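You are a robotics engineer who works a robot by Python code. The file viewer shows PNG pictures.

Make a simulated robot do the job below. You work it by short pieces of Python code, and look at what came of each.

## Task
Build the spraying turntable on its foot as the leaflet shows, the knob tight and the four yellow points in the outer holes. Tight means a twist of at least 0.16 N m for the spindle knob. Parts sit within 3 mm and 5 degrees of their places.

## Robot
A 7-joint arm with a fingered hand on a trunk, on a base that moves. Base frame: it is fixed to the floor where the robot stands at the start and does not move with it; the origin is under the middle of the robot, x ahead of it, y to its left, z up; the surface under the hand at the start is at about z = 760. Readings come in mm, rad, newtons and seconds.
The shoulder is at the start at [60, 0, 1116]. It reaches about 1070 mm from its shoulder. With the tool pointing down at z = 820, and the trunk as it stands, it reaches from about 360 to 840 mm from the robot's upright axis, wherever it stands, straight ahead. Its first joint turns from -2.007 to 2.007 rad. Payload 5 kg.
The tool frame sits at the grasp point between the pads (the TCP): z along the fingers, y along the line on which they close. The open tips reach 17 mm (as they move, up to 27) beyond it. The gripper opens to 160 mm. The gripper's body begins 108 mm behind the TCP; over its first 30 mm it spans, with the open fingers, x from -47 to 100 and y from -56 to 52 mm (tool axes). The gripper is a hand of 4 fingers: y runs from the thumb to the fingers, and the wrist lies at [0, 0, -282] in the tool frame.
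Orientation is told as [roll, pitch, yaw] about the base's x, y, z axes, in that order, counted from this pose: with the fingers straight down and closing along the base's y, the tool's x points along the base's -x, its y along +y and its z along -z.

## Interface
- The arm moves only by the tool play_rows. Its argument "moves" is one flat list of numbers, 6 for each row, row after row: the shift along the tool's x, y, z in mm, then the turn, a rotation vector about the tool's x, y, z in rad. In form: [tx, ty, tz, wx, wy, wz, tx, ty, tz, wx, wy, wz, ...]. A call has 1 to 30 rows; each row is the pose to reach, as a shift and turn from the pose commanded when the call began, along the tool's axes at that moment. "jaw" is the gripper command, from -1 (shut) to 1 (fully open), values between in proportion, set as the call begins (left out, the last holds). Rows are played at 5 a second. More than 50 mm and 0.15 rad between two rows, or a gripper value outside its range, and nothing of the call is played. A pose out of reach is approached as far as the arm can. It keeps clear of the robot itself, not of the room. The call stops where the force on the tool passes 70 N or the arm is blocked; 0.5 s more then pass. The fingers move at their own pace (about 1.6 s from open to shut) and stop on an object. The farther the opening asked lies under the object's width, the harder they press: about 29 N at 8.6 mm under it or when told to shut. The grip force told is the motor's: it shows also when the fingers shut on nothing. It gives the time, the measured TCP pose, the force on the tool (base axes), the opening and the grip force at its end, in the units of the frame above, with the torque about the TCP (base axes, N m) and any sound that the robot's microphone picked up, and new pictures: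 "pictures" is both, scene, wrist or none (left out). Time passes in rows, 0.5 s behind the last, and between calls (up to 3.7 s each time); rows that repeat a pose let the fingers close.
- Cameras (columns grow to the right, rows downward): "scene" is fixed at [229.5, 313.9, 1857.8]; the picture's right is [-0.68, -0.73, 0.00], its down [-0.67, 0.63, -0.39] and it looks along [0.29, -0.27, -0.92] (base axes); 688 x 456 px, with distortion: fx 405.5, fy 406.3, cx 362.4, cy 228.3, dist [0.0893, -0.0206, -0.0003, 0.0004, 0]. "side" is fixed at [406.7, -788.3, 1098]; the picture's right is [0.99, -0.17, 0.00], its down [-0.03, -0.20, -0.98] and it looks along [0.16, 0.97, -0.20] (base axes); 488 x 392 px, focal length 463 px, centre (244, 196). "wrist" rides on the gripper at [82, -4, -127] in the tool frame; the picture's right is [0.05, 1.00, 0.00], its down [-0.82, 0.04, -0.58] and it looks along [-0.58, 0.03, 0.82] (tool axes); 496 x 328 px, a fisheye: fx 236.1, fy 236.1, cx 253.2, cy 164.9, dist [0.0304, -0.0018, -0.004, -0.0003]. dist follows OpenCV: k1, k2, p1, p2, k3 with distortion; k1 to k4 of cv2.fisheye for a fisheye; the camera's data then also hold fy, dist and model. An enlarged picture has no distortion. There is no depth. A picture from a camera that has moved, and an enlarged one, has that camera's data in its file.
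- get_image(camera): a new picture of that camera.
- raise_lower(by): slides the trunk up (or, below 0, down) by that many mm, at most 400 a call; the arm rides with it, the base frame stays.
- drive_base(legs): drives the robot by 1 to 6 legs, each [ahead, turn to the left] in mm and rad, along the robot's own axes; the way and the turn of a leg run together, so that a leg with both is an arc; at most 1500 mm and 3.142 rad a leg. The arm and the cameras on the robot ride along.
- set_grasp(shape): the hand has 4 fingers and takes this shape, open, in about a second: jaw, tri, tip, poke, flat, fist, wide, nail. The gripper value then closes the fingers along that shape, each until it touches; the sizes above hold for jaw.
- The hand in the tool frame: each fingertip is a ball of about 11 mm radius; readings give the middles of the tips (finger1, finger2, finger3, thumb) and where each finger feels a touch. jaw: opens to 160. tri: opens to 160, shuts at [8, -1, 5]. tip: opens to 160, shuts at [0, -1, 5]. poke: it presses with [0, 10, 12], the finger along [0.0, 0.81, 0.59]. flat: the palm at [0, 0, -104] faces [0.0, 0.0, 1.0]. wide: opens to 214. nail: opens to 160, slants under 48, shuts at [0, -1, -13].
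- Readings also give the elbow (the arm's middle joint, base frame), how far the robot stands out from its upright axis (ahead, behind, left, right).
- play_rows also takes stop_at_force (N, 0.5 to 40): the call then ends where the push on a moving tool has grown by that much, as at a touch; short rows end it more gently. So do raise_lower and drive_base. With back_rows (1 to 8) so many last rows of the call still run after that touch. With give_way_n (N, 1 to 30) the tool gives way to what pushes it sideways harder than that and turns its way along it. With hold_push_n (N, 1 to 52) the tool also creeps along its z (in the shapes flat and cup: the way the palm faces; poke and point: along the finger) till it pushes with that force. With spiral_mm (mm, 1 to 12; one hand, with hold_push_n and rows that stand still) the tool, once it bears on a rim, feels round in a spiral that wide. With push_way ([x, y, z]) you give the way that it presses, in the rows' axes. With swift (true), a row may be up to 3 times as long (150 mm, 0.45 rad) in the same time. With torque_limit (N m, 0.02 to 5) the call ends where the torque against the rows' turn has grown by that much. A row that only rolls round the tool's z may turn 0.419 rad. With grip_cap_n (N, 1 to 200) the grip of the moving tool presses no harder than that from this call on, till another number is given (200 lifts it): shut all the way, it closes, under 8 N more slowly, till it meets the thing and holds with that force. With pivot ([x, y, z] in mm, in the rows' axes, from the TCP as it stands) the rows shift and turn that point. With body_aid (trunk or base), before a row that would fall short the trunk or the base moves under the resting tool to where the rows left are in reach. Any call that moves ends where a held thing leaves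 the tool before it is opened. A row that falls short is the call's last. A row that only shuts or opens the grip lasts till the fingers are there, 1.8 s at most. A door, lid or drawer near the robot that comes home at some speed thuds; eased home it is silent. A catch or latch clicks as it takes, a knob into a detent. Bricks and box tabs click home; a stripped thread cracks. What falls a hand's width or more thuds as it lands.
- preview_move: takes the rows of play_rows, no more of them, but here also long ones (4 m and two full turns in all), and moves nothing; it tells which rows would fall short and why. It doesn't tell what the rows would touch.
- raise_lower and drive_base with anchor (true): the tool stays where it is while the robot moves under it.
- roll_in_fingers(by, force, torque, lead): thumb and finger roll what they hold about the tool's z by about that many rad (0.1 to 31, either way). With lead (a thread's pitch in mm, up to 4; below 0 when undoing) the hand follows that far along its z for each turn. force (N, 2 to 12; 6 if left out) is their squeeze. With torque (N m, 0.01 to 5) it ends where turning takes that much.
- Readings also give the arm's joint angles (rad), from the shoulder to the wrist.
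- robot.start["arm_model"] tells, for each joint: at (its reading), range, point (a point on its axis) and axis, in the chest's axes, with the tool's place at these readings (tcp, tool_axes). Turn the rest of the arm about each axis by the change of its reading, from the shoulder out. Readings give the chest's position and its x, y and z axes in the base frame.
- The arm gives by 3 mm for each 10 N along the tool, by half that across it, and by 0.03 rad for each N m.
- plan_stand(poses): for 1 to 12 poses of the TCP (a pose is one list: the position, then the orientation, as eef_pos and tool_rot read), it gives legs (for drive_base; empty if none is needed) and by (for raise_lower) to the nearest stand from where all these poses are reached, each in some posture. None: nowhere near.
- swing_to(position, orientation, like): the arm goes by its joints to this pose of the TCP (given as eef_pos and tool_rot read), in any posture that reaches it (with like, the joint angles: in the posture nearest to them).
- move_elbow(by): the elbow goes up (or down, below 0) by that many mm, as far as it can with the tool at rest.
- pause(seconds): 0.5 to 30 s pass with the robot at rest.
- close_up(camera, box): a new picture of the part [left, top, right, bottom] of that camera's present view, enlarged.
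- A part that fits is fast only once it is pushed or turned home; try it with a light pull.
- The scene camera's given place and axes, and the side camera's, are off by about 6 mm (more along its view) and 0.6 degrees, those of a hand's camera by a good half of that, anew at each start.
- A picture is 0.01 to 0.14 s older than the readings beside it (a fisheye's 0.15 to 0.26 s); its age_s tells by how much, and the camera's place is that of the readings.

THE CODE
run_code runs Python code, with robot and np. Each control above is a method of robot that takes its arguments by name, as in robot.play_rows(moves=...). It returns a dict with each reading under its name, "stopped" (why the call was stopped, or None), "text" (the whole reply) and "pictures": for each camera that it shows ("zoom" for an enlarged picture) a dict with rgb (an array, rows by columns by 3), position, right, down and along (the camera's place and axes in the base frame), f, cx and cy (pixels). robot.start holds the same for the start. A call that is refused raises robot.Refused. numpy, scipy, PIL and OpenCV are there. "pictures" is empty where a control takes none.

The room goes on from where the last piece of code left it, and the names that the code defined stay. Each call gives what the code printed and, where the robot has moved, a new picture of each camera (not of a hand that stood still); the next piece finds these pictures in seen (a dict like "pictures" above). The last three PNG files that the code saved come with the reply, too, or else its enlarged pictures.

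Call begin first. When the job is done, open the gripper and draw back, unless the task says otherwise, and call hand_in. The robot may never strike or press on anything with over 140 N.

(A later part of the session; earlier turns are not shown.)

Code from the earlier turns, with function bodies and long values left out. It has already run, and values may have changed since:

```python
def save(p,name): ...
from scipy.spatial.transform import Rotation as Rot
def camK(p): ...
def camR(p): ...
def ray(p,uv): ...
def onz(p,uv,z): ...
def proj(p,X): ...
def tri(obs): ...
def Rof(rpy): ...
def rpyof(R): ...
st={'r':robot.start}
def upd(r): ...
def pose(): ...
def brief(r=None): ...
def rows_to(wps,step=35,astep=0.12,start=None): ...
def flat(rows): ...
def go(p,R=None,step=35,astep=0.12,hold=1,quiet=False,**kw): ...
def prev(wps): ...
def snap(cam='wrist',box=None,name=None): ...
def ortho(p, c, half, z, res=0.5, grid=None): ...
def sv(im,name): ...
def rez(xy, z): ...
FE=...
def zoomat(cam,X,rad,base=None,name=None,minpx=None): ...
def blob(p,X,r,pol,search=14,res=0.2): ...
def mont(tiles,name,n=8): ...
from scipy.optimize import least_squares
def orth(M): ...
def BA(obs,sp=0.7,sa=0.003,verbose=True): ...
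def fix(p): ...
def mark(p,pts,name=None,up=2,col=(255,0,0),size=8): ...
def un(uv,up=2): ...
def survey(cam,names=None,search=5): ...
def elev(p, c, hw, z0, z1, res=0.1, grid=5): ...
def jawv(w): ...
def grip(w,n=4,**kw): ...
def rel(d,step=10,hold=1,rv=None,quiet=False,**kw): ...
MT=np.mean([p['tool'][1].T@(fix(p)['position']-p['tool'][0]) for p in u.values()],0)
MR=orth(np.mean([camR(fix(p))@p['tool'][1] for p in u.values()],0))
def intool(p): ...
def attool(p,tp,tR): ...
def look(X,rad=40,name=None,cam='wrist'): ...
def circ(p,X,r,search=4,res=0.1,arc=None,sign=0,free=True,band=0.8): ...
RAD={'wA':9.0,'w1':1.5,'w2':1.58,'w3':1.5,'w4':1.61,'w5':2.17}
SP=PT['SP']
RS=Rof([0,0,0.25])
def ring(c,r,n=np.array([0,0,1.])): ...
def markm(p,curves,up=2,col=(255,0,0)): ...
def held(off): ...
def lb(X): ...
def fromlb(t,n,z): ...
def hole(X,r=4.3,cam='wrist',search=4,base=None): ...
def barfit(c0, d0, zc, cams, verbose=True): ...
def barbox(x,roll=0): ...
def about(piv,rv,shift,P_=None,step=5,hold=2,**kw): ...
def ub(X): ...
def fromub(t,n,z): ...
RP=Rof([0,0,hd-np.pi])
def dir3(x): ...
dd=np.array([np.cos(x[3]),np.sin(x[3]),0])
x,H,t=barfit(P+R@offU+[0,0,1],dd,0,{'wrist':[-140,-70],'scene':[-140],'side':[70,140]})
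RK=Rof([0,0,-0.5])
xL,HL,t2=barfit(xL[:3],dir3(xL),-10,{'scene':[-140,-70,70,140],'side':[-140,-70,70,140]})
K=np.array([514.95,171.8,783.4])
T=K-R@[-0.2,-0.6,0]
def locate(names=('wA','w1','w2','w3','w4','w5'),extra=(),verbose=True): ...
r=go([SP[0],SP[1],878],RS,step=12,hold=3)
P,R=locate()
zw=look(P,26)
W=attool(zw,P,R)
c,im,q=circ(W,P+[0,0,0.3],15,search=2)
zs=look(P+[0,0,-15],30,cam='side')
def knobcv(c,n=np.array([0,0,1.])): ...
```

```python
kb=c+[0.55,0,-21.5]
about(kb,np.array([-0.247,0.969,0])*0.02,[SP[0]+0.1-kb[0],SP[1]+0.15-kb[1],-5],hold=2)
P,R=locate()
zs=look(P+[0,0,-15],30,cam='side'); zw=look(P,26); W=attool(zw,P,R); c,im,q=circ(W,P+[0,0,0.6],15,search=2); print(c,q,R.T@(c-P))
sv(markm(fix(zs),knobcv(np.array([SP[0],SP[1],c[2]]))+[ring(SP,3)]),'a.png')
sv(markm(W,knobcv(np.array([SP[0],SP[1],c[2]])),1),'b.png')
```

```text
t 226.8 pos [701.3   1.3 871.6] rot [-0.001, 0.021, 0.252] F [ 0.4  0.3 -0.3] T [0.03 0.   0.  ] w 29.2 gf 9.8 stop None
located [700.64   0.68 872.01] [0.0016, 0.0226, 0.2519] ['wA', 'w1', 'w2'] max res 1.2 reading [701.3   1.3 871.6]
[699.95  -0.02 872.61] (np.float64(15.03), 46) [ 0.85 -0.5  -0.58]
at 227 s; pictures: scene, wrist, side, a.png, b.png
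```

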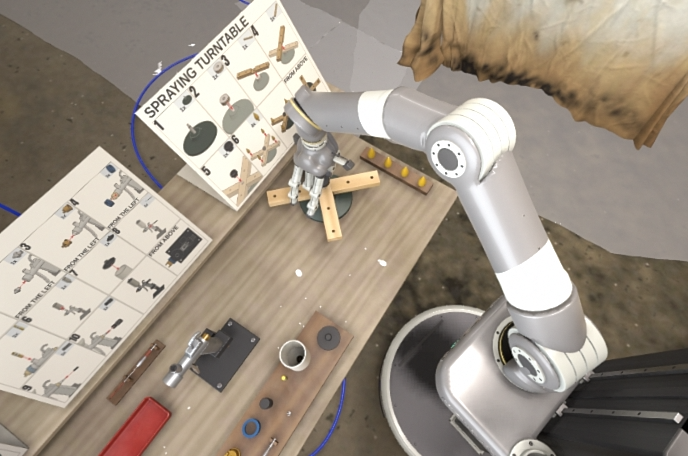

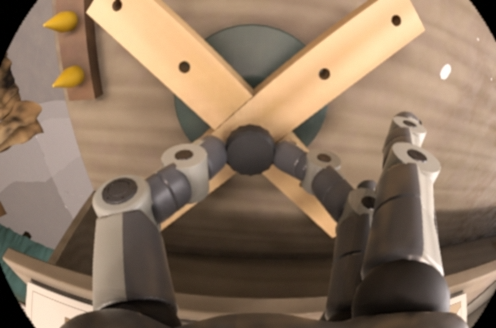

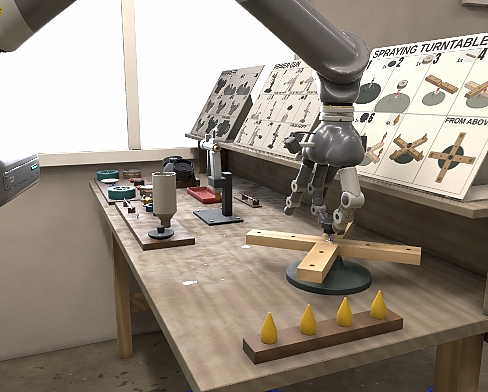

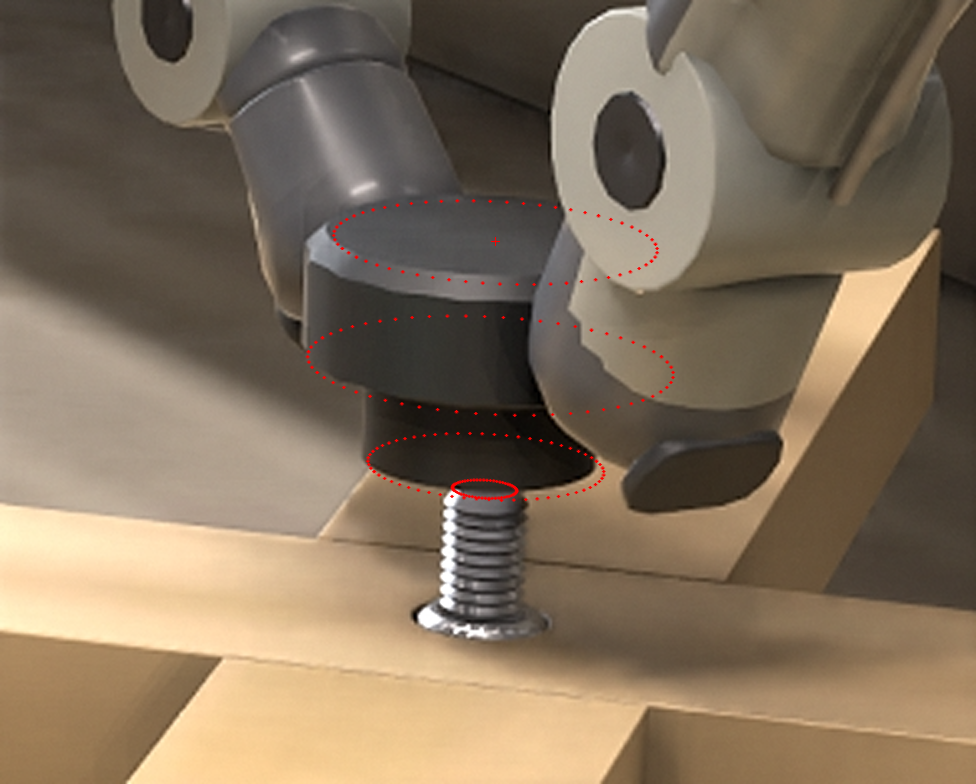

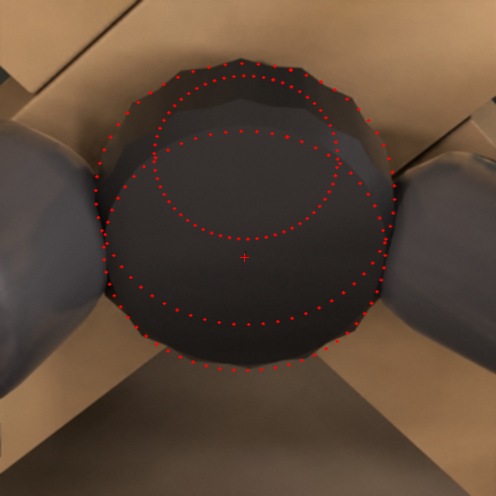

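```python
rel([0.65,0.15,0],hold=1,quiet=True)
r=rel([0,0,-9],step=0.6,stop_at_force=2.5,hold=2); print(r['text'])
P,R=locate()
zs=look(P+[0,0,-15],30,cam='side'); zw=look(P,26); W=attool(zw,P,R); c,im,q=circ(W,P+[0,0,0.9],15,search=2); print(c,q,R.T@(c-P))
sv(markm(fix(zs),knobcv(np.array([SP[0],SP[1],c[2]]))),'a.png')
sv(markm(W,knobcv(np.array([SP[0],SP[1],c[2]])),1),'b.png')
```

```text
t 231.2 pos [701.4   0.5 864. ] rot [-0.001, 0.021, 0.252] F [0.8 0.3 0.2] T [ 0.01  0.04 -0.01] w 29.1 gf 9.9 stop None
time_s: 231.2
eef_pos: [701.4, 0.5, 864.0]
tool_rot: [-0.001, 0.021, 0.252]
contact_force: [0.8, 0.3, 0.2]
mean force: [0.41, 0.97, -0.39]
torque: [0.01, 0.04, -0.01]
grip_width: 29.1
finger_force: 9.9
shape: tip
fingertips: [[29.8, 102.7, 2.0], [0.4, 24.2, 6.4], [-30.6, 95.1, 4.9], [0.1, -27.4, 3.5]]
touch: [-, [1.3, 15.8, 6.4], -, [-0.9, -17.3, 4.1]]
joint angles: [0.182, 0.84, 0.286, 1.401, -0.569, 1.124, -1.957]
elbow: [370.1, -46.3, 1348.7]
joints allow a turn about the tool's z of: [6.283, -1.222]
trunk travel left (down, up): [-725.0, 265.0]
robot x, y, heading: [4.5, -2.4, -0.0]
stands out: [764.0, 302.0, 345.0, 345.0]
chest position: [0.1, -0.1, 1116.1]
chest axes: [[1.0, 0.0, -0.0001], [0.0, 1.0, -0.0001], [0.0001, 0.0001, 1.0]]
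located [701.13   0.62 864.11] [0.0001, 0.021, 0.2514] ['wA', 'w2'] max res 0.5 reading [701.4   0.5 864. ]
[700.35   0.   865.01] (np.float64(15.3), 38) [ 0.93 -0.4  -0.88]
at 231 s; pictures: scene, wrist, side, a.png, b.png
```

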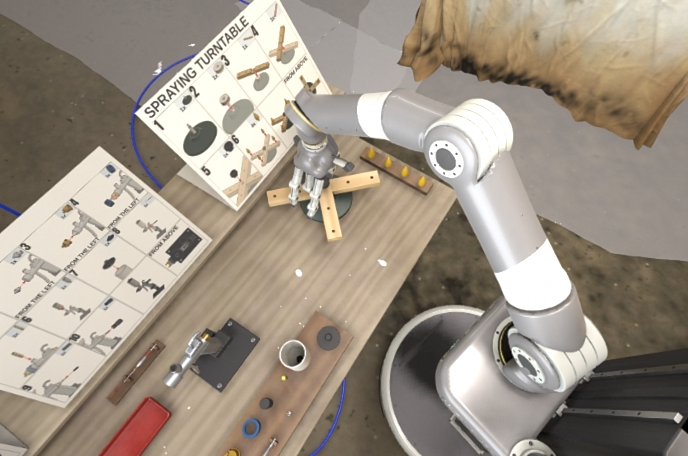

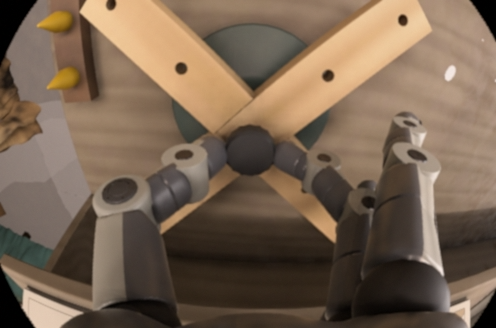

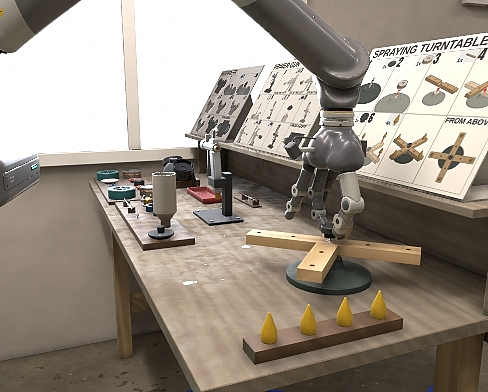

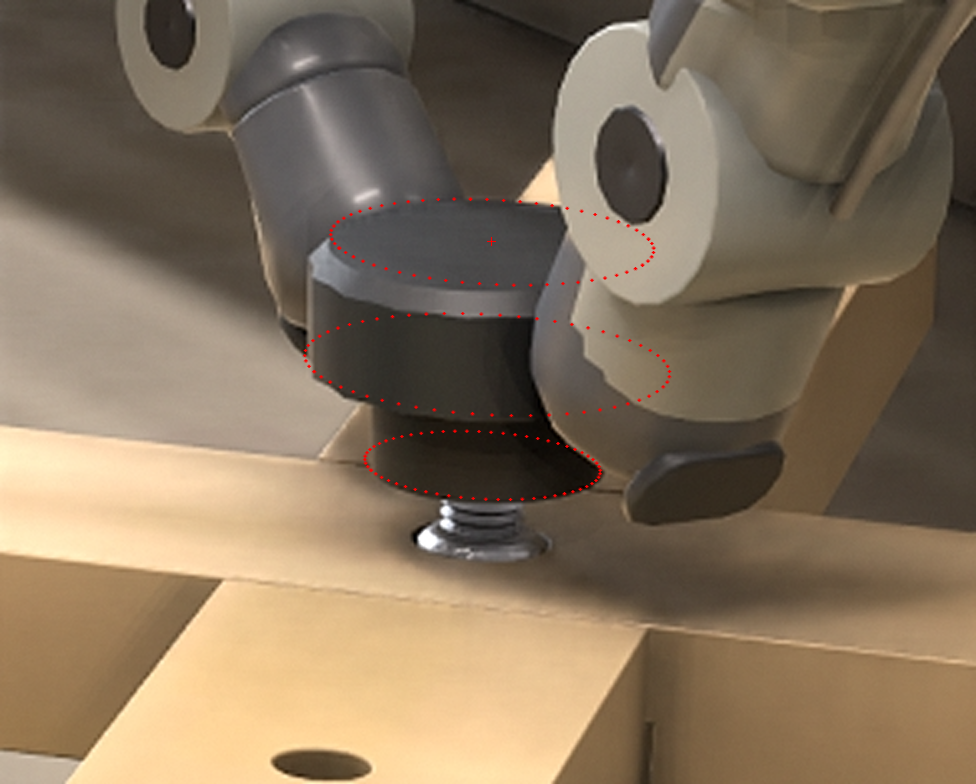

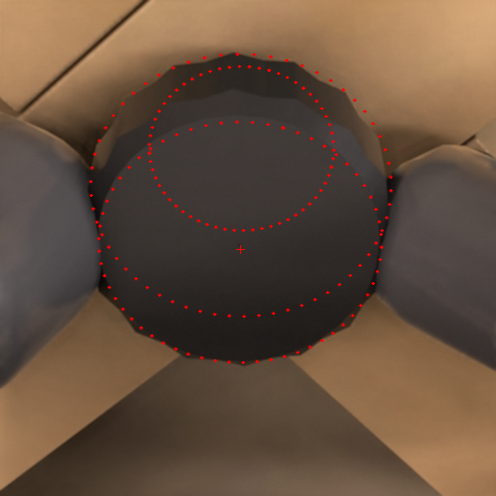

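```python
r=rel([0,0,-7],step=0.5,stop_at_force=2.5,hold=2); print(r.get('mean force'))
r=upd(robot.pause(seconds=1)); print(r['mean force'])
P,R=locate()
def knobtop(name='a.png'):
    zs=look([SP[0],SP[1],848],30,cam='side'); im=elev(fix(zs),SP,30,825,875); sv(im,name); return im
knobtop();
```

```text
t 232.3 pos [701.2   0.4 861.7] rot [-0.001, 0.021, 0.252] F [ 0.7  1.5 -0.9] T [-0.04  0.05  0.02] w 29.1 gf 9.9 stop stopped in row 3: the force on the tool changed by as much as was asked; the commanded pose now lies on the row's line, as far along as the tool got
None
[1.12, 1.09, -0.3]
located [701.3    0.72 862.62] [0.0012, 0.0209, 0.2508] ['wA', 'w2'] max res 1.2 reading [701.2   0.4 861.8]
at 233 s; pictures: scene, wrist, side, a.png
```

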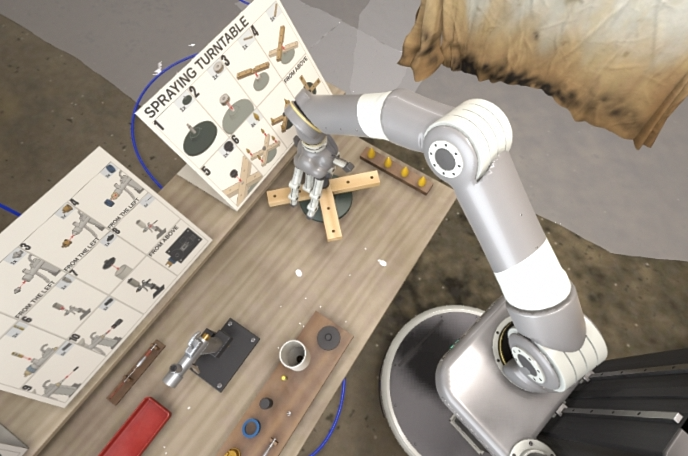

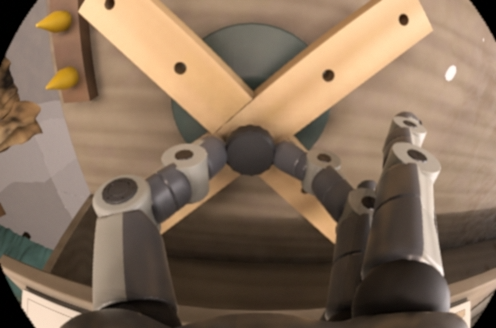

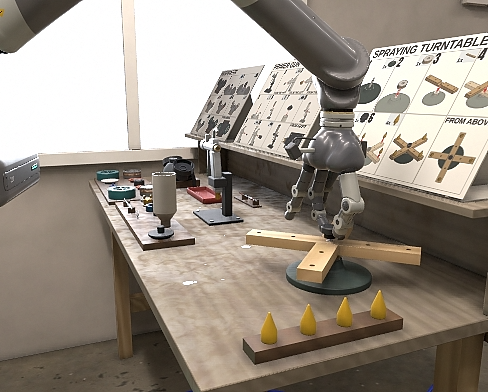

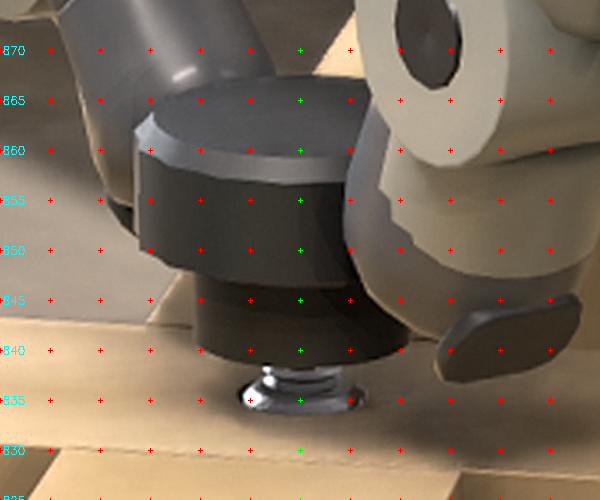

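```python
rel([0.3,0.3,0],hold=1,quiet=True)
r=rel([0,0,-5],step=0.5,stop_at_force=3.5,hold=2)
r=upd(robot.pause(seconds=1)); print(r['mean force'],r.get('touch'))
P,R=locate(); knobtop();
```

```text
t 235.7 pos [701.4   0.5 861.4] rot [-0.001, 0.021, 0.252] F [-0.4  0.2  1.8] T [-0.01  0.01  0.01] w 29.2 gf 9.9 stop stopped in row 7: the force on the tool changed by as much as was asked; the commanded pose now lies on the row's line, as far along as the tool got
[-0.24, 0.01, 1.38] [None, [1.2, 16.0, 5.8], None, [-1.0, -17.0, 4.1]]
located [701.4    0.91 862.18] [0.0008, 0.021, 0.2503] ['wA', 'w2'] max res 1.3 reading [701.4   0.5 861.4]
at 237 s; pictures: scene, wrist, side, a.png
```

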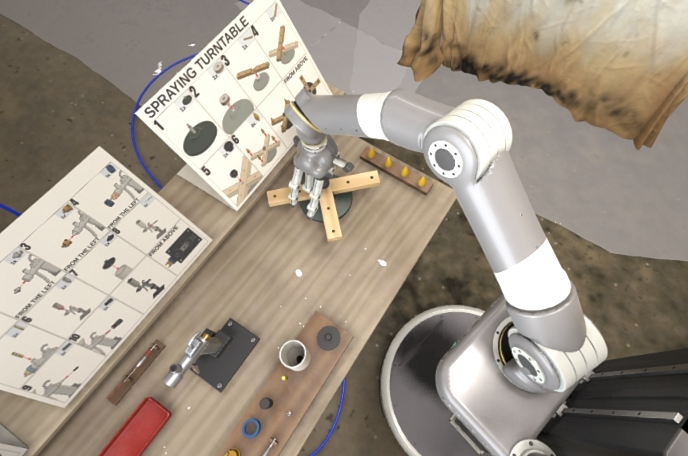

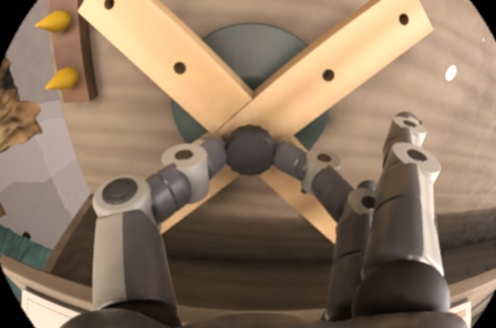

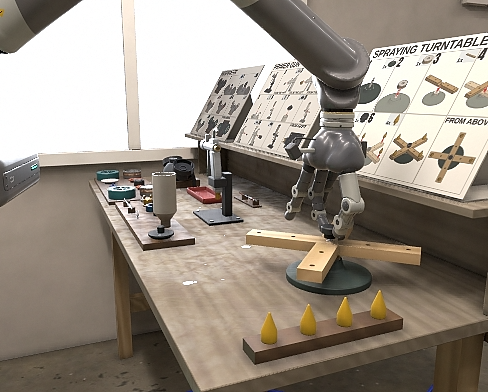

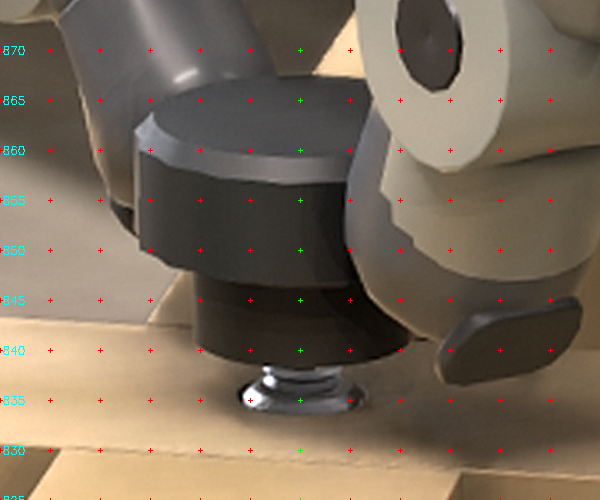

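```python
r=upd(robot.roll_in_fingers(by=6.3,force=6,torque=0.08,lead=1.25)); print(r['text'])
P,R=locate(); knobtop(); zw=look(P,30,'b.png')
```

```text
time_s: 252.4
eef_pos: [697.4, -4.8, 854.7]
tool_rot: [-0.016, 0.032, -0.409]
contact_force: [-9.8, -6.9, -9.6]
mean force: [-4.43, -2.93, -3.22]
torque: [-0.07, -0.05, 0.07]
grip_width: 40.1
finger_force: 0.1
shape: tip
fingertips: [[30.4, 124.4, -15.1], [0.7, 32.5, 6.5], [-30.0, 130.0, -19.7], [-0.1, -33.1, 3.9]]
touch: [-, [1.4, 21.8, 6.1], [-38.4, 86.3, -73.7], -]
joint angles: [0.105, 0.84, 0.155, 1.4, -0.449, 1.114, -1.375]
elbow: [372.5, -24.8, 1344.3]
trunk travel left (down, up): [-725.0, 265.0]
robot x, y, heading: [4.4, -2.4, -0.0]
stands out: [793.0, 302.0, 345.0, 345.0]
chest position: [-0.1, -0.6, 1116.0]
chest axes: [[1.0, -0.0004, 0.0], [0.0004, 1.0, 0.0004], [0.0, -0.0004, 1.0]]
fingers rolled: 1.292
strokes: 2
stopped: the twist at the wrist rose to the torque asked for
located [697.57  -4.44 854.94] [-0.0171, 0.0313, -0.4086] [] max res 0.0 reading [697.4  -4.8 854.7]
at 252 s; pictures: scene, wrist, side, a.png, b.png
```

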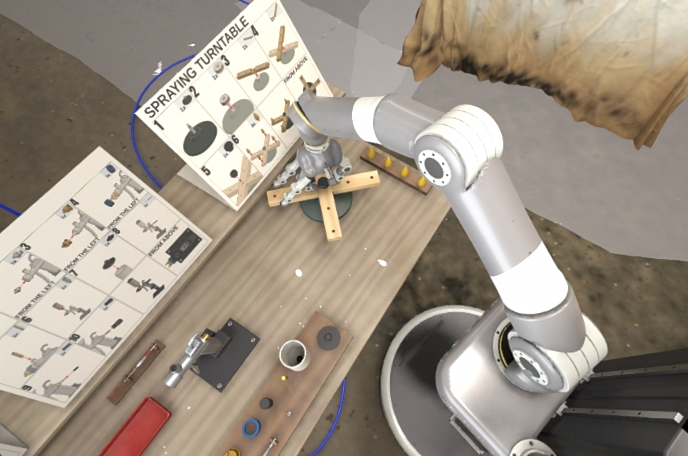

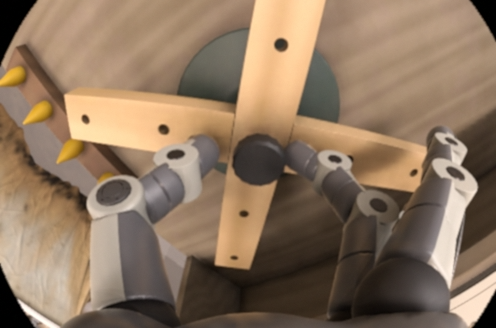

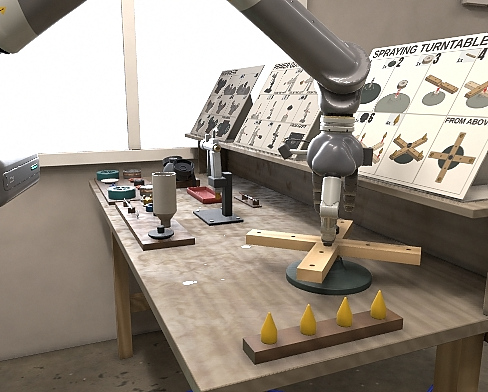

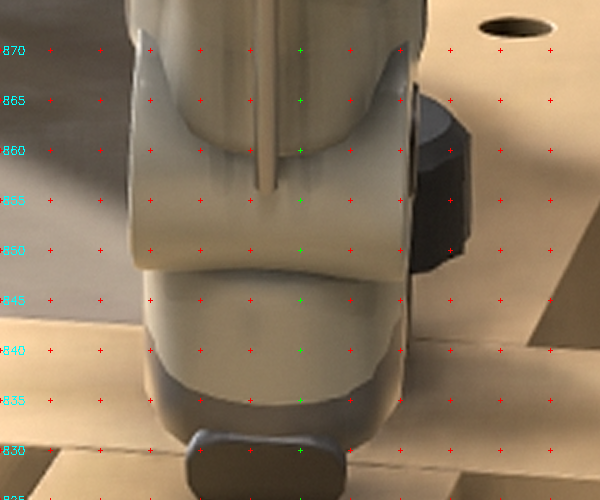

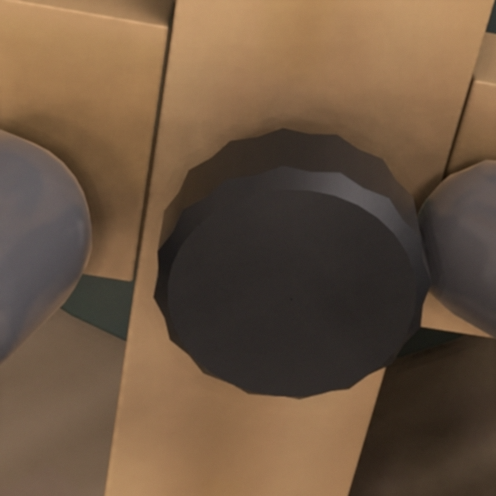

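```python
rows=[[0,0,0,0,0,-a] for a in np.linspace(0.08,0.66,8)]
r=upd(robot.play_rows(moves=flat(rows+[rows[-1]]*2))); print(r['text'])
P,R=locate(); knobtop(); zw=look(P,30,'b.png')
```

```text
time_s: 254.5
eef_pos: [701.9, -0.2, 859.8]
tool_rot: [0.006, 0.03, 0.255]
contact_force: [-0.7, -0.3, 0.4]
mean force: [-0.01, -0.19, 0.28]
torque: [0.02, -0.02, -0.04]
grip_width: 39.9
finger_force: 0.0
shape: tip
fingertips: [[30.4, 124.4, -15.1], [0.0, 31.3, 5.3], [-29.7, 124.8, -15.1], [-0.1, -33.1, 3.9]]
joint angles: [0.187, 0.853, 0.293, 1.384, -0.579, 1.14, -1.969]
elbow: [372.1, -47.5, 1342.5]
joints allow a turn about the tool's z of: [6.283, -1.222]
trunk travel left (down, up): [-725.0, 265.0]
robot x, y, heading: [4.5, -2.4, -0.0]
stands out: [767.0, 302.0, 345.0, 345.0]
chest position: [0.1, -0.2, 1116.1]
chest axes: [[1.0, 0.0, -0.0001], [0.0, 1.0, 0.0], [0.0001, 0.0, 1.0]]
located [701.71  -0.21 860.14] [0.0076, 0.0293, 0.2573] ['wA', 'w2'] max res 0.7 reading [701.9  -0.2 859.8]
at 255 s; pictures: scene, wrist, side, a.png, b.png
```

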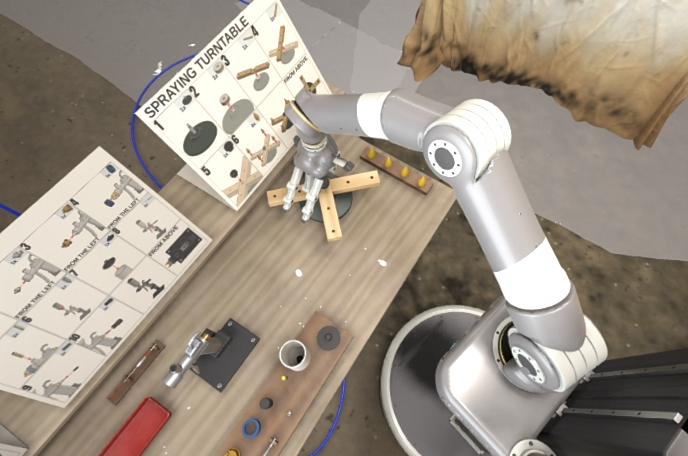

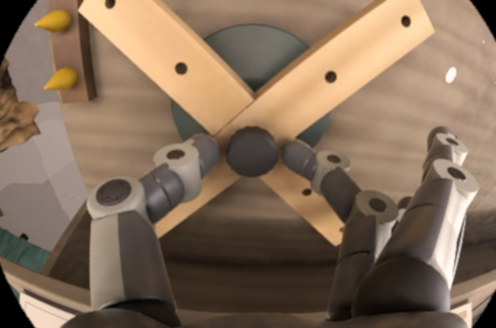

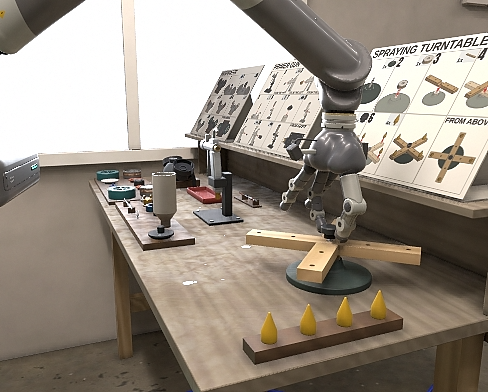

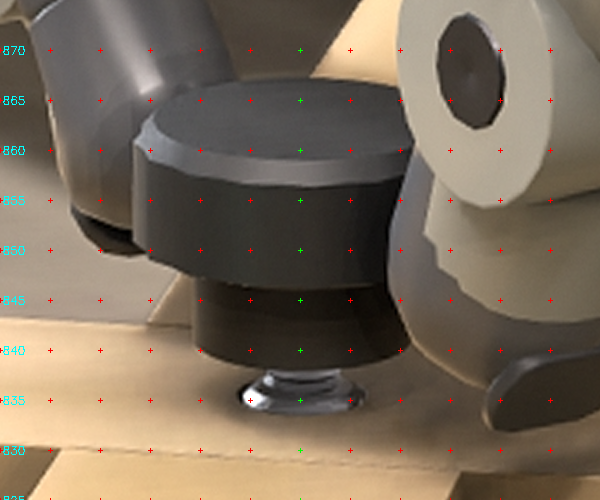

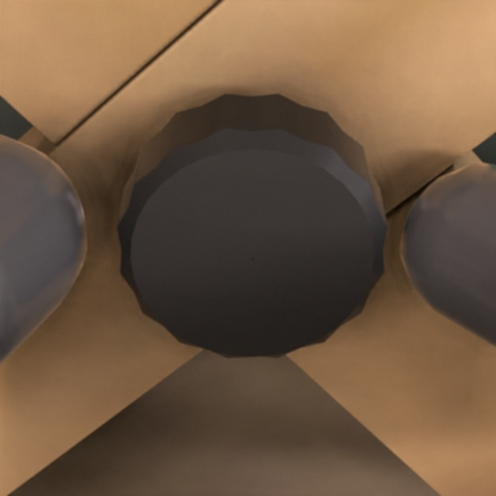

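```python
W=attool(zw,P,R); KC=onz(W,(253,259),863.1); print(KC)
AX=np.array([700.7,0.35])
def turnz(a,dz=0,n=None,hold=1,**kw):
    n=n or int(np.ceil(abs(a)/0.2))
    rows=[[0,0,dz*i/n,0,0,a*i/n] for i in range(1,n+1)]
    return upd(robot.play_rows(moves=flat(rows+[rows[-1]]*hold),**kw))
grip(44,2)
rv=Rot.from_matrix(RS@R.T).as_rotvec()
r=rel([AX[0]-P[0],AX[1]+0.3-P[1],861.8-P[2]],rv=rv*1.1,hold=2)
P,R=locate()
for a in (-0.4,-0.2,-0.2):
    r=turnz(a,n=4,hold=2); brief(); print(r.get('touch'))
    if r.get('touch'): break
P,R=locate()
zs=look(P+[0,0,60],130,'a.png',cam='side')
```

```text
[700.58   0.24 863.1 ]
t 256.0 pos [701.7   1.4 862.9] rot [-0.005, -0.003, 0.249] F [-0.1 -0.1  0.4] T [-0.01  0.    0.01] w 43.1 gf 0.0 stop None
located [700.92   2.15 863.45] [-0.0002, -0.0019, 0.2487] ['wA'] max res 1.9 reading [701.7   1.4 862.9]
t 257.3 pos [701.8   1.5 862.9] rot [-0.002, -0.005, 0.646] F [ 0.4  0.1 -1. ] T [-0.01  0.04  0.03] w 43.1 gf 0.1 stop None
None
t 258.6 pos [700.2   0.7 863.2] rot [-0.004, -0.005, 0.843] F [0.  0.  0.5] T [0.01 0.   0.04] w 43.1 gf 0.0 stop None
None
t 259.9 pos [701.3  -1.8 862. ] rot [-0.005, -0.002, 1.041] F [-0.2 -0.6 -0.1] T [ 0.   -0.01 -0.02] w 43.1 gf 0.1 stop None
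None
located [700.93  -1.53 861.61] [-0.0036, -0.0026, 1.0409] ['w3', 'w4', 'w5'] max res 1.0 reading [701.3  -1.8 862. ]
at 260 s; pictures: scene, wrist, side, a.png
```

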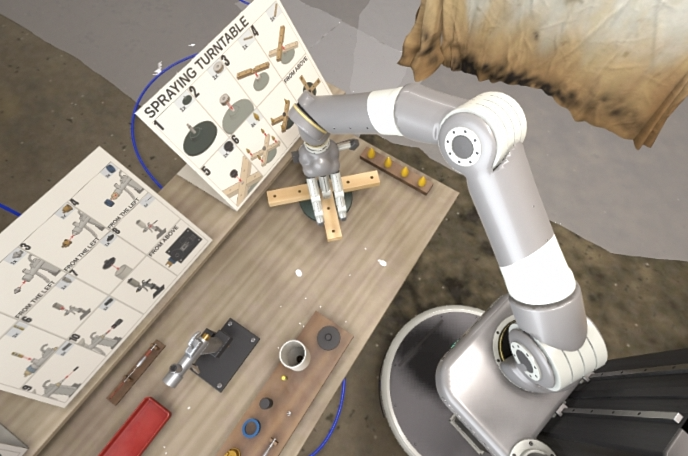

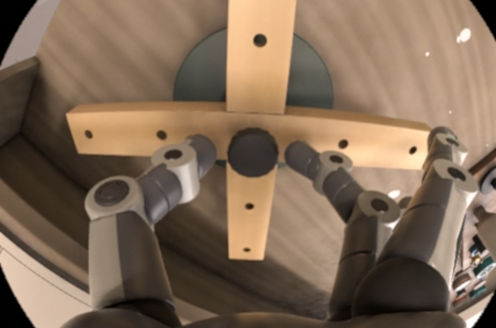

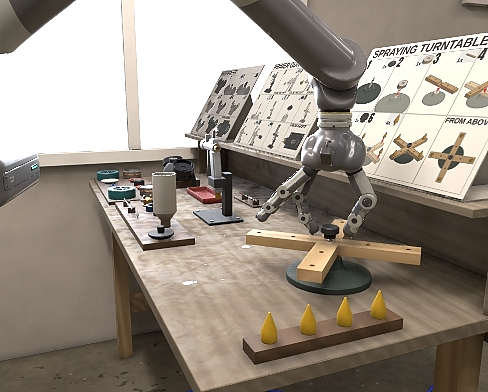

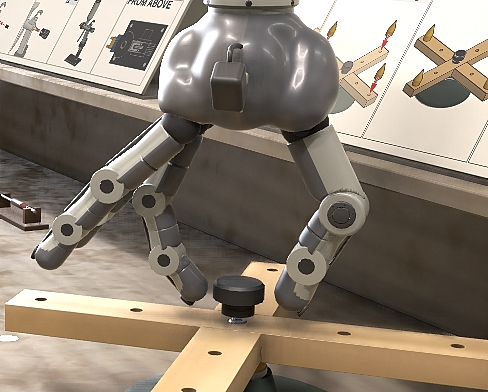

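```python
print(st['r']['joint angles'])
rel([AX[0]-P[0],AX[1]-P[1],0],hold=2); P,R=locate()
for a in (0.45,0.45,-0.9,0.9,-0.9):
    r=turnz(a,hold=2); print(r['joint angles'],r.get('touch')); P,R=locate()
```

```text
[0.293, 0.855, 0.449, 1.433, -0.716, 1.105, -2.646]
t 260.6 pos [699.3   1.2 862.1] rot [-0.003, -0.004, 1.04] F [ 0.3 -0.8 -0.7] T [0.04 0.03 0.  ] w 43.1 gf 0.1 stop None
located [700.33   0.78 861.88] [-0.0048, -0.0027, 1.0398] ['w3', 'w4', 'w5'] max res 0.6 reading [699.3   1.2 862.1]
[0.234, 0.838, 0.365, 1.433, -0.632, 1.087, -2.232] None
located [700.45   3.13 862.08] [-0.0026, -0.0037, 0.5913] ['w1', 'w2', 'w4'] max res 0.8 reading [701.    3.5 862.2]
[0.178, 0.826, 0.278, 1.431, -0.548, 1.073, -1.836] None
located [701.03   2.64 862.39] [0.0008, -0.003, 0.1476] ['wA'] max res 1.1 reading [701.2   1.8 862.1]
[0.288, 0.857, 0.452, 1.431, -0.719, 1.108, -2.646] None
located [700.74   2.62 862.51] [-0.0043, -0.0007, 1.0494] ['w3', 'w4', 'w5'] max res 1.3 reading [701.2   2.2 862.1]
[0.182, 0.826, 0.281, 1.431, -0.548, 1.075, -1.834] None
located [701.26   2.07 862.32] [0.0018, -0.002, 0.1431] ['wA'] max res 0.7 reading [701.1   1.7 862.1]
[0.291, 0.857, 0.454, 1.431, -0.721, 1.11, -2.646] None
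located [700.9    0.99 862.17] [-0.0032, -0.002, 1.0486] ['w3', 'w4', 'w5'] max res 0.8 reading [701.    1.6 862.6]
at 268 s; pictures: scene, wrist, side, 864_zoom.png, 865_zoom.png, 866_zoom.png
```

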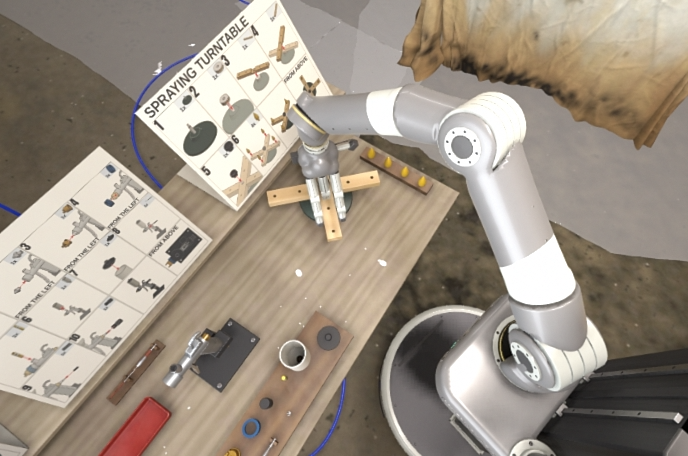

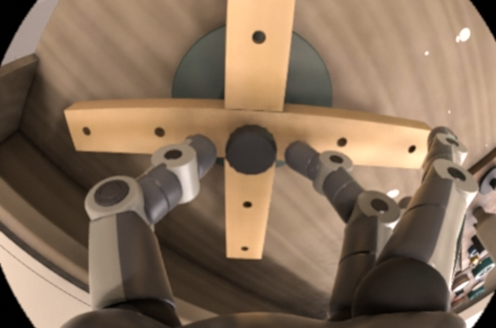

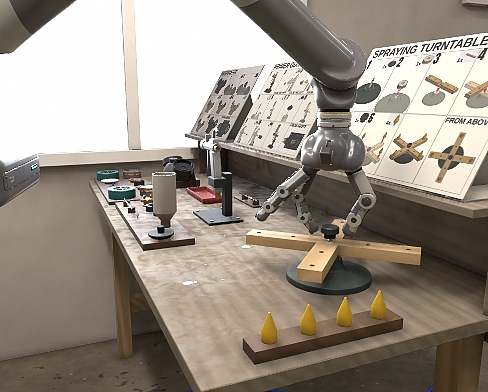

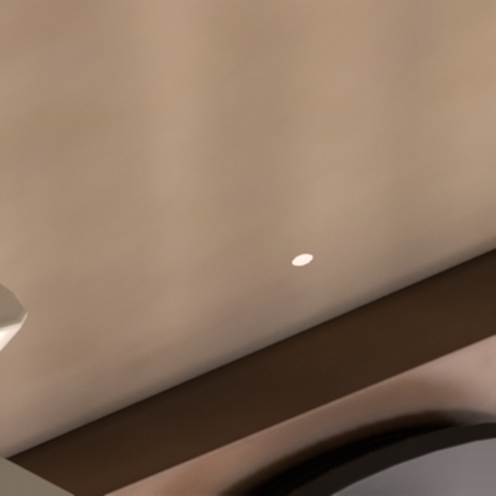

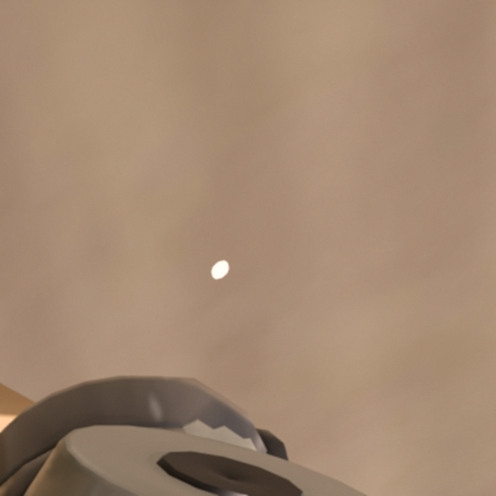

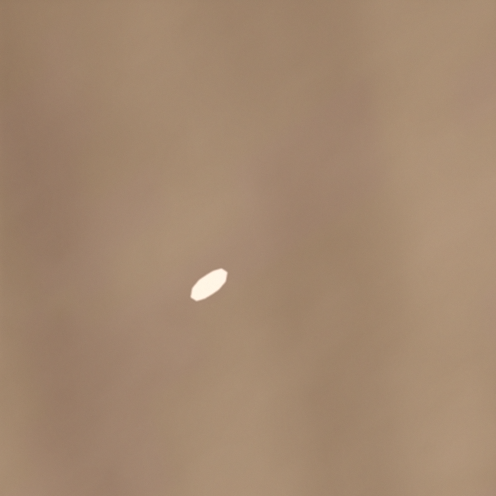

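```python
rel([0,-1.3,-0.4],hold=1)
total=0
def stroke(a=0.9,cap=6,push=0.6,lim=0.12,n=5):
    global total
    r0=grip(20,3,grip_cap_n=cap); y0=r0['tool_rot'][2]
    r=turnz(a,dz=push,n=n,hold=2,torque_limit=lim); y1=r['tool_rot'][2]; total+=y0-y1
    print('closed w',r0['grip_width'],'gf',r0['finger_force'],'F',r0['contact_force'],'| turned',round(y0-y1,2),'F',r['contact_force'],'T',r['torque'],'w',r['grip_width'],'pos',r['eef_pos'],r['stopped'],[l for l in r['text'].split('\n') if 'sound' in l or 'heard' in l])
    if r['stopped']: return False
    grip(43,1); r2=turnz(-a,dz=-(push-a*1.25/2/np.pi),n=4,hold=1)
    if r2['stopped'] or r2.get('touch'): print('return',r2['text']); return False
    return True
ims=[knobtop()]
for k in range(3):
    if not stroke(): break
ims.append(knobtop()); sv(np.hstack(ims),'a.png'); print(total)
```

```text
t 268.2 pos [700.3   0.9 862. ] rot [-0.001, -0.003, 1.044] F [ 0.4 -0.3  0.3] T [ 0.01 -0.02  0.02] w 43.1 gf 0.1 stop None
closed w 31.6 gf 5.4 F [0.3, -0.2, -0.1] | turned 0.9 F [1.8, -1.9, 1.1] T [0.0, -0.01, 0.02] w 31.3 pos [700.3, 1.0, 861.6] None []
closed w 29.1 gf 6.1 F [0.2, -0.7, 0.1] | turned 0.9 F [1.1, -0.7, 0.0] T [0.01, -0.02, -0.01] w 29.0 pos [701.8, 0.9, 861.3] None []
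closed w 32.3 gf 5.7 F [-0.4, 0.1, -0.1] | turned 0.91 F [1.6, -2.6, 0.3] T [-0.01, -0.01, 0.06] w 31.3 pos [701.7, 1.3, 860.8] None []
2.7079999999999997
at 287 s; pictures: scene, wrist, side, a.png
```

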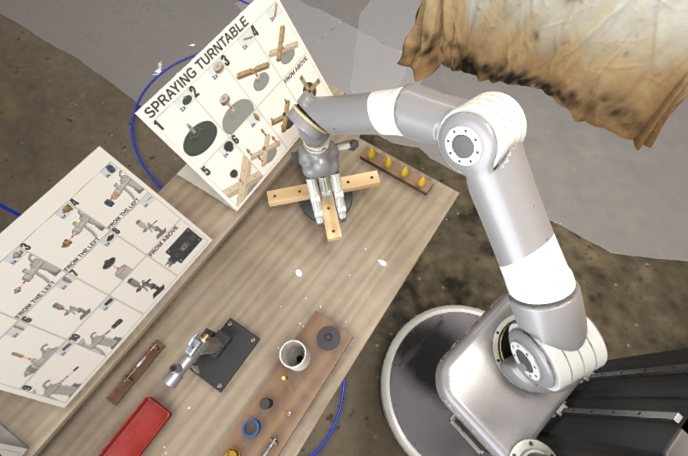

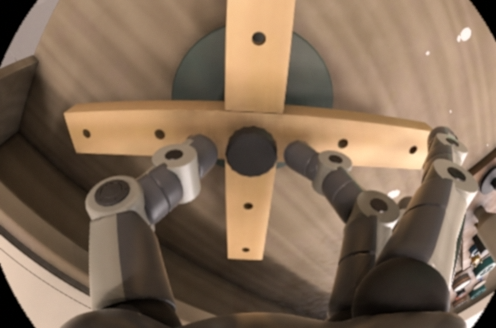

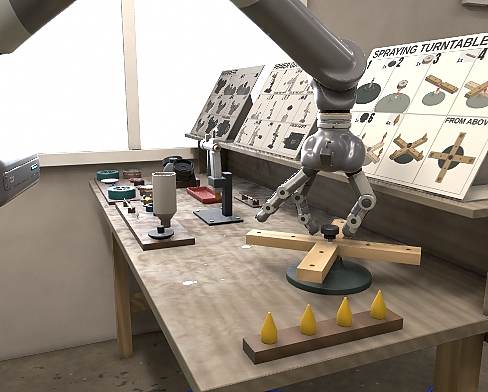

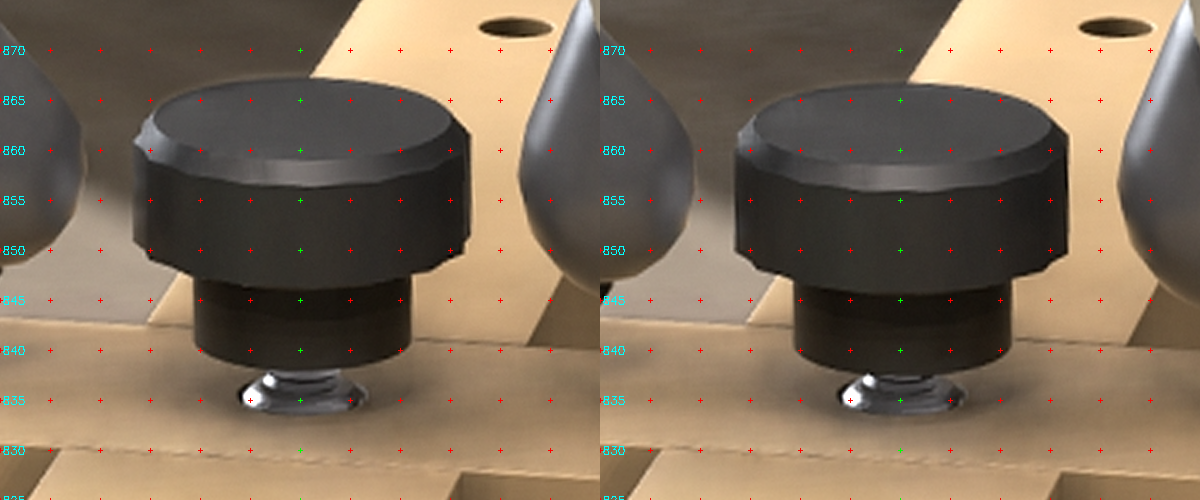

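```python
rel([0.2,-0.5,0],hold=0,quiet=True)
for k in range(14):
    ok=stroke(push=0.3)
    if not ok: break
knobtop(); print(total); P,R=locate()
```

```text
closed w 28.5 gf 6.5 F [-1.9, 1.2, 0.3] | turned 0.9 F [-0.9, -0.4, 0.3] T [0.0, -0.02, 0.0] w 28.9 pos [701.3, 0.6, 861.7] None []
closed w 29.7 gf 5.9 F [-0.7, 0.3, -0.1] | turned 0.9 F [-1.4, -2.7, 0.8] T [-0.04, 0.02, 0.05] w 29.2 pos [701.5, 0.4, 861.5] None []
closed w 30.4 gf 6.5 F [-1.1, 0.7, -0.5] | turned 0.9 F [0.1, -0.5, 0.5] T [-0.01, -0.01, 0.03] w 30.5 pos [701.2, 0.5, 860.1] None []
closed w 30.3 gf 5.8 F [-1.4, 0.4, 0.2] | turned 0.9 F [2.2, 0.1, 0.8] T [-0.02, 0.0, 0.04] w 29.7 pos [701.2, 0.3, 859.6] None []
closed w 30.4 gf 3.6 F [-0.8, 0.6, -0.2] | turned 0.9 F [2.3, -1.5, 0.4] T [-0.02, 0.0, 0.05] w 30.6 pos [700.9, 0.6, 859.3] None []
closed w 29.3 gf 5.8 F [0.2, 0.9, 0.6] | turned 0.9 F [-0.2, -0.2, -0.1] T [0.0, -0.01, 0.04] w 29.2 pos [701.3, -0.6, 859.6] None []
closed w 28.9 gf 6.4 F [-0.8, 0.7, 0.5] | turned 0.9 F [-1.3, 0.0, 0.5] T [0.0, -0.03, 0.03] w 28.4 pos [701.8, 0.2, 859.3] None []
closed w 29.0 gf 5.1 F [-0.6, 1.1, -0.6] | turned 0.9 F [0.9, -0.4, 0.4] T [0.0, 0.04, 0.04] w 29.0 pos [701.6, 0.0, 859.4] None []
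closed w 31.0 gf 5.7 F [-0.4, 0.4, -0.5] | turned 0.9 F [-0.9, 0.1, 0.7] T [0.01, -0.01, -0.02] w 31.0 pos [701.6, 1.9, 859.0] None []
closed w 32.3 gf 6.0 F [-1.6, 1.1, 1.2] | turned 0.9 F [-1.0, -0.9, 0.8] T [-0.02, 0.01, 0.01] w 30.0 pos [701.1, -0.2, 858.8] None []
closed w 30.1 gf 6.1 F [-0.7, 0.5, -0.8] | turned 0.9 F [-0.2, -1.2, 0.8] T [0.01, 0.01, 0.01] w 29.7 pos [702.7, 0.0, 859.0] None []
closed w 30.0 gf 6.6 F [-0.4, -0.1, -0.6] | turned 0.9 F [0.8, -0.6, 0.9] T [0.0, -0.02, 0.03] w 29.2 pos [700.7, 0.6, 858.1] None []
closed w 29.8 gf 6.0 F [-0.2, -0.3, 0.9] | turned 0.9 F [-2.5, -1.4, -0.2] T [0.04, 0.04, 0.02] w 29.5 pos [701.7, -0.5, 858.0] None []
closed w 30.5 gf 5.7 F [-1.7, 0.4, 0.2] | turned 0.9 F [-0.3, -1.6, -0.2] T [-0.02, 0.02, 0.0] w 28.9 pos [701.2, -0.9, 858.3] None []
15.322999999999995
located [701.02   0.45 858.61] [-0.0043, -0.0065, 1.0444] ['w3', 'w4', 'w5'] max res 2.4 reading [699.9  -0.2 858.9]
at 373 s; pictures: scene, wrist, side, a.png
```

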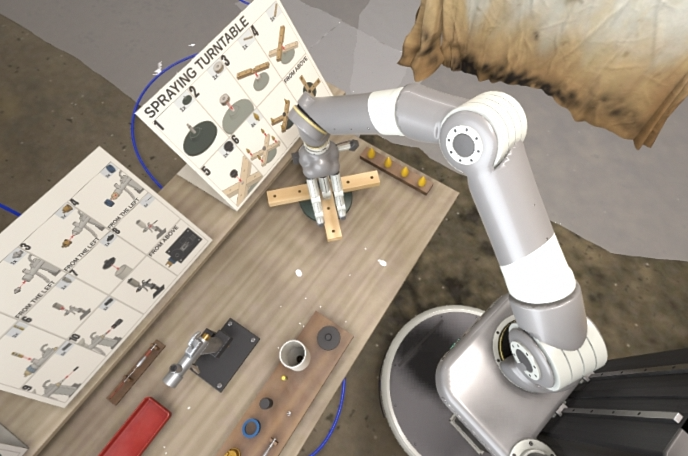

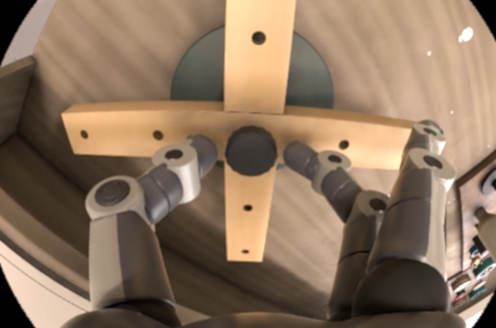

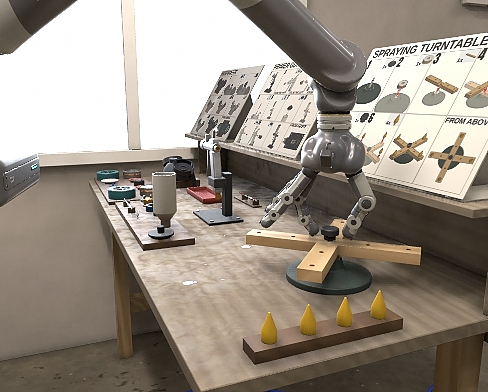

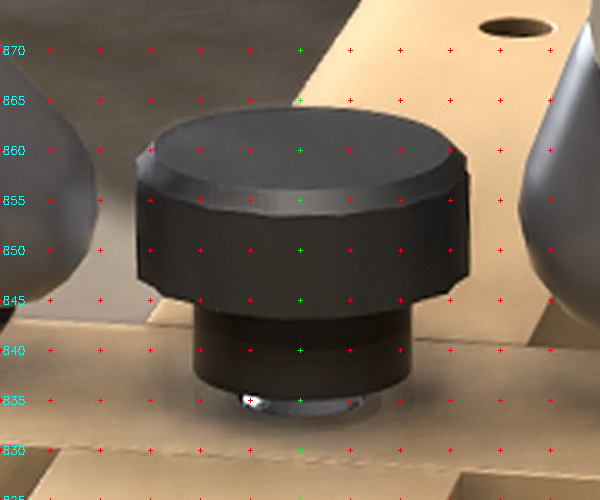

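```python
def stroke(a=0.9,cap=6,push=0.3,lim=0.12,n=5):
    global total
    r0=grip(20,3,grip_cap_n=cap); y0=r0['tool_rot'][2]
    r=turnz(a,dz=push,n=n,hold=2,torque_limit=lim); y1=r['tool_rot'][2]; total+=y0-y1
    print('w',r0['grip_width'],'gf',r0['finger_force'],'| turned',round(y0-y1,2),'F',r['contact_force'],'T',r['torque'],'w',r['grip_width'],'pos',r['eef_pos'],r['stopped'])
    if r['stopped'] or abs(r['torque'][2])>0.09: print(r['text']); return False
    grip(43,1); r2=turnz(-a,dz=-(push-a*1.25/2/np.pi),n=4,hold=1)
    if r2['stopped'] or r2.get('touch'): print('return',r2['text']); return False
    return True
for k in range(14):
    ok=stroke(n=9)
    if not ok: break
knobtop(); print(total)
```

```text
w 31.1 gf 6.1 | turned 0.9 F [0.1, -0.5, 0.0] T [0.02, 0.03, 0.02] w 31.2 pos [701.6, 1.6, 858.2] None
w 30.5 gf 6.6 | turned 0.9 F [-0.8, 0.9, 2.7] T [-0.02, 0.03, 0.01] w 29.7 pos [700.9, 1.1, 859.1] None
w 27.9 gf 6.9 | turned 0.9 F [-1.6, -0.4, 0.5] T [-0.01, 0.04, 0.02] w 27.6 pos [700.8, -0.3, 857.0] None
w 29.7 gf 6.3 | turned 0.9 F [-1.1, -0.7, 0.2] T [0.01, 0.02, 0.04] w 28.5 pos [701.6, -1.0, 858.5] None
w 29.9 gf 6.4 | turned 0.9 F [1.4, -1.8, -1.0] T [-0.05, -0.03, 0.03] w 29.4 pos [701.9, 0.9, 856.3] None
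w 28.5 gf 6.2 | turned 0.9 F [-2.5, -1.9, -0.2] T [-0.03, 0.01, 0.05] w 28.5 pos [701.7, -0.5, 856.9] None
w 30.6 gf 5.6 | turned 0.9 F [-0.7, -0.6, 1.6] T [-0.01, -0.02, 0.04] w 29.9 pos [701.2, -0.7, 857.7] None
w 30.2 gf 5.9 | turned 0.9 F [0.5, -0.1, 0.1] T [0.06, -0.02, 0.0] w 30.8 pos [702.0, 0.6, 855.3] None
w 28.2 gf 5.9 | turned 0.9 F [-1.2, 0.0, -0.7] T [0.04, 0.02, 0.01] w 28.1 pos [701.2, -0.0, 855.5] None
w 30.7 gf 6.0 | turned 0.89 F [1.2, 0.1, 2.0] T [0.02, 0.01, 0.01] w 31.4 pos [702.3, 0.5, 856.5] None
w 30.2 gf 5.8 | turned 0.9 F [3.0, 0.5, -0.1] T [-0.02, 0.02, 0.06] w 29.2 pos [703.2, -0.1, 856.3] None
w 29.5 gf 6.3 | turned 0.9 F [4.0, -0.1, -0.3] T [0.06, -0.01, 0.1] w 30.1 pos [703.0, 0.4, 856.0] None
time_s: 455.7
eef_pos: [703.0, 0.4, 856.0]
tool_rot: [0.0, -0.011, 0.144]
contact_force: [4.0, -0.1, -0.3]
mean force: [3.34, 0.75, 0.11]
torque: [0.06, -0.01, 0.1]
grip_width: 30.1
finger_force: 6.3
shape: tip
fingertips: [[30.5, 95.8, 4.5], [-0.2, 25.8, 6.0], [-30.4, 102.2, 3.3], [-0.2, -26.9, 3.5]]
touch: [-, [3.6, 16.9, 5.6], -, [3.8, -17.1, 4.6]]
joint angles: [0.197, 0.836, 0.302, 1.435, -0.569, 1.056, -1.812]
elbow: [368.5, -50.9, 1348.6]
joints allow a turn about the tool's z of: [6.283, -1.396]
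trunk travel left (down, up): [-725.0, 265.0]
robot x, y, heading: [4.5, -2.4, -0.0]
stands out: [757.0, 302.0, 345.0, 345.0]
chest position: [0.4, -0.1, 1116.1]
chest axes: [[1.0, 0.0, -0.0004], [0.0, 1.0, -0.0001], [0.0004, 0.0001, 1.0]]
26.11599999999999
at 456 s; pictures: scene, wrist, side, a.png
```

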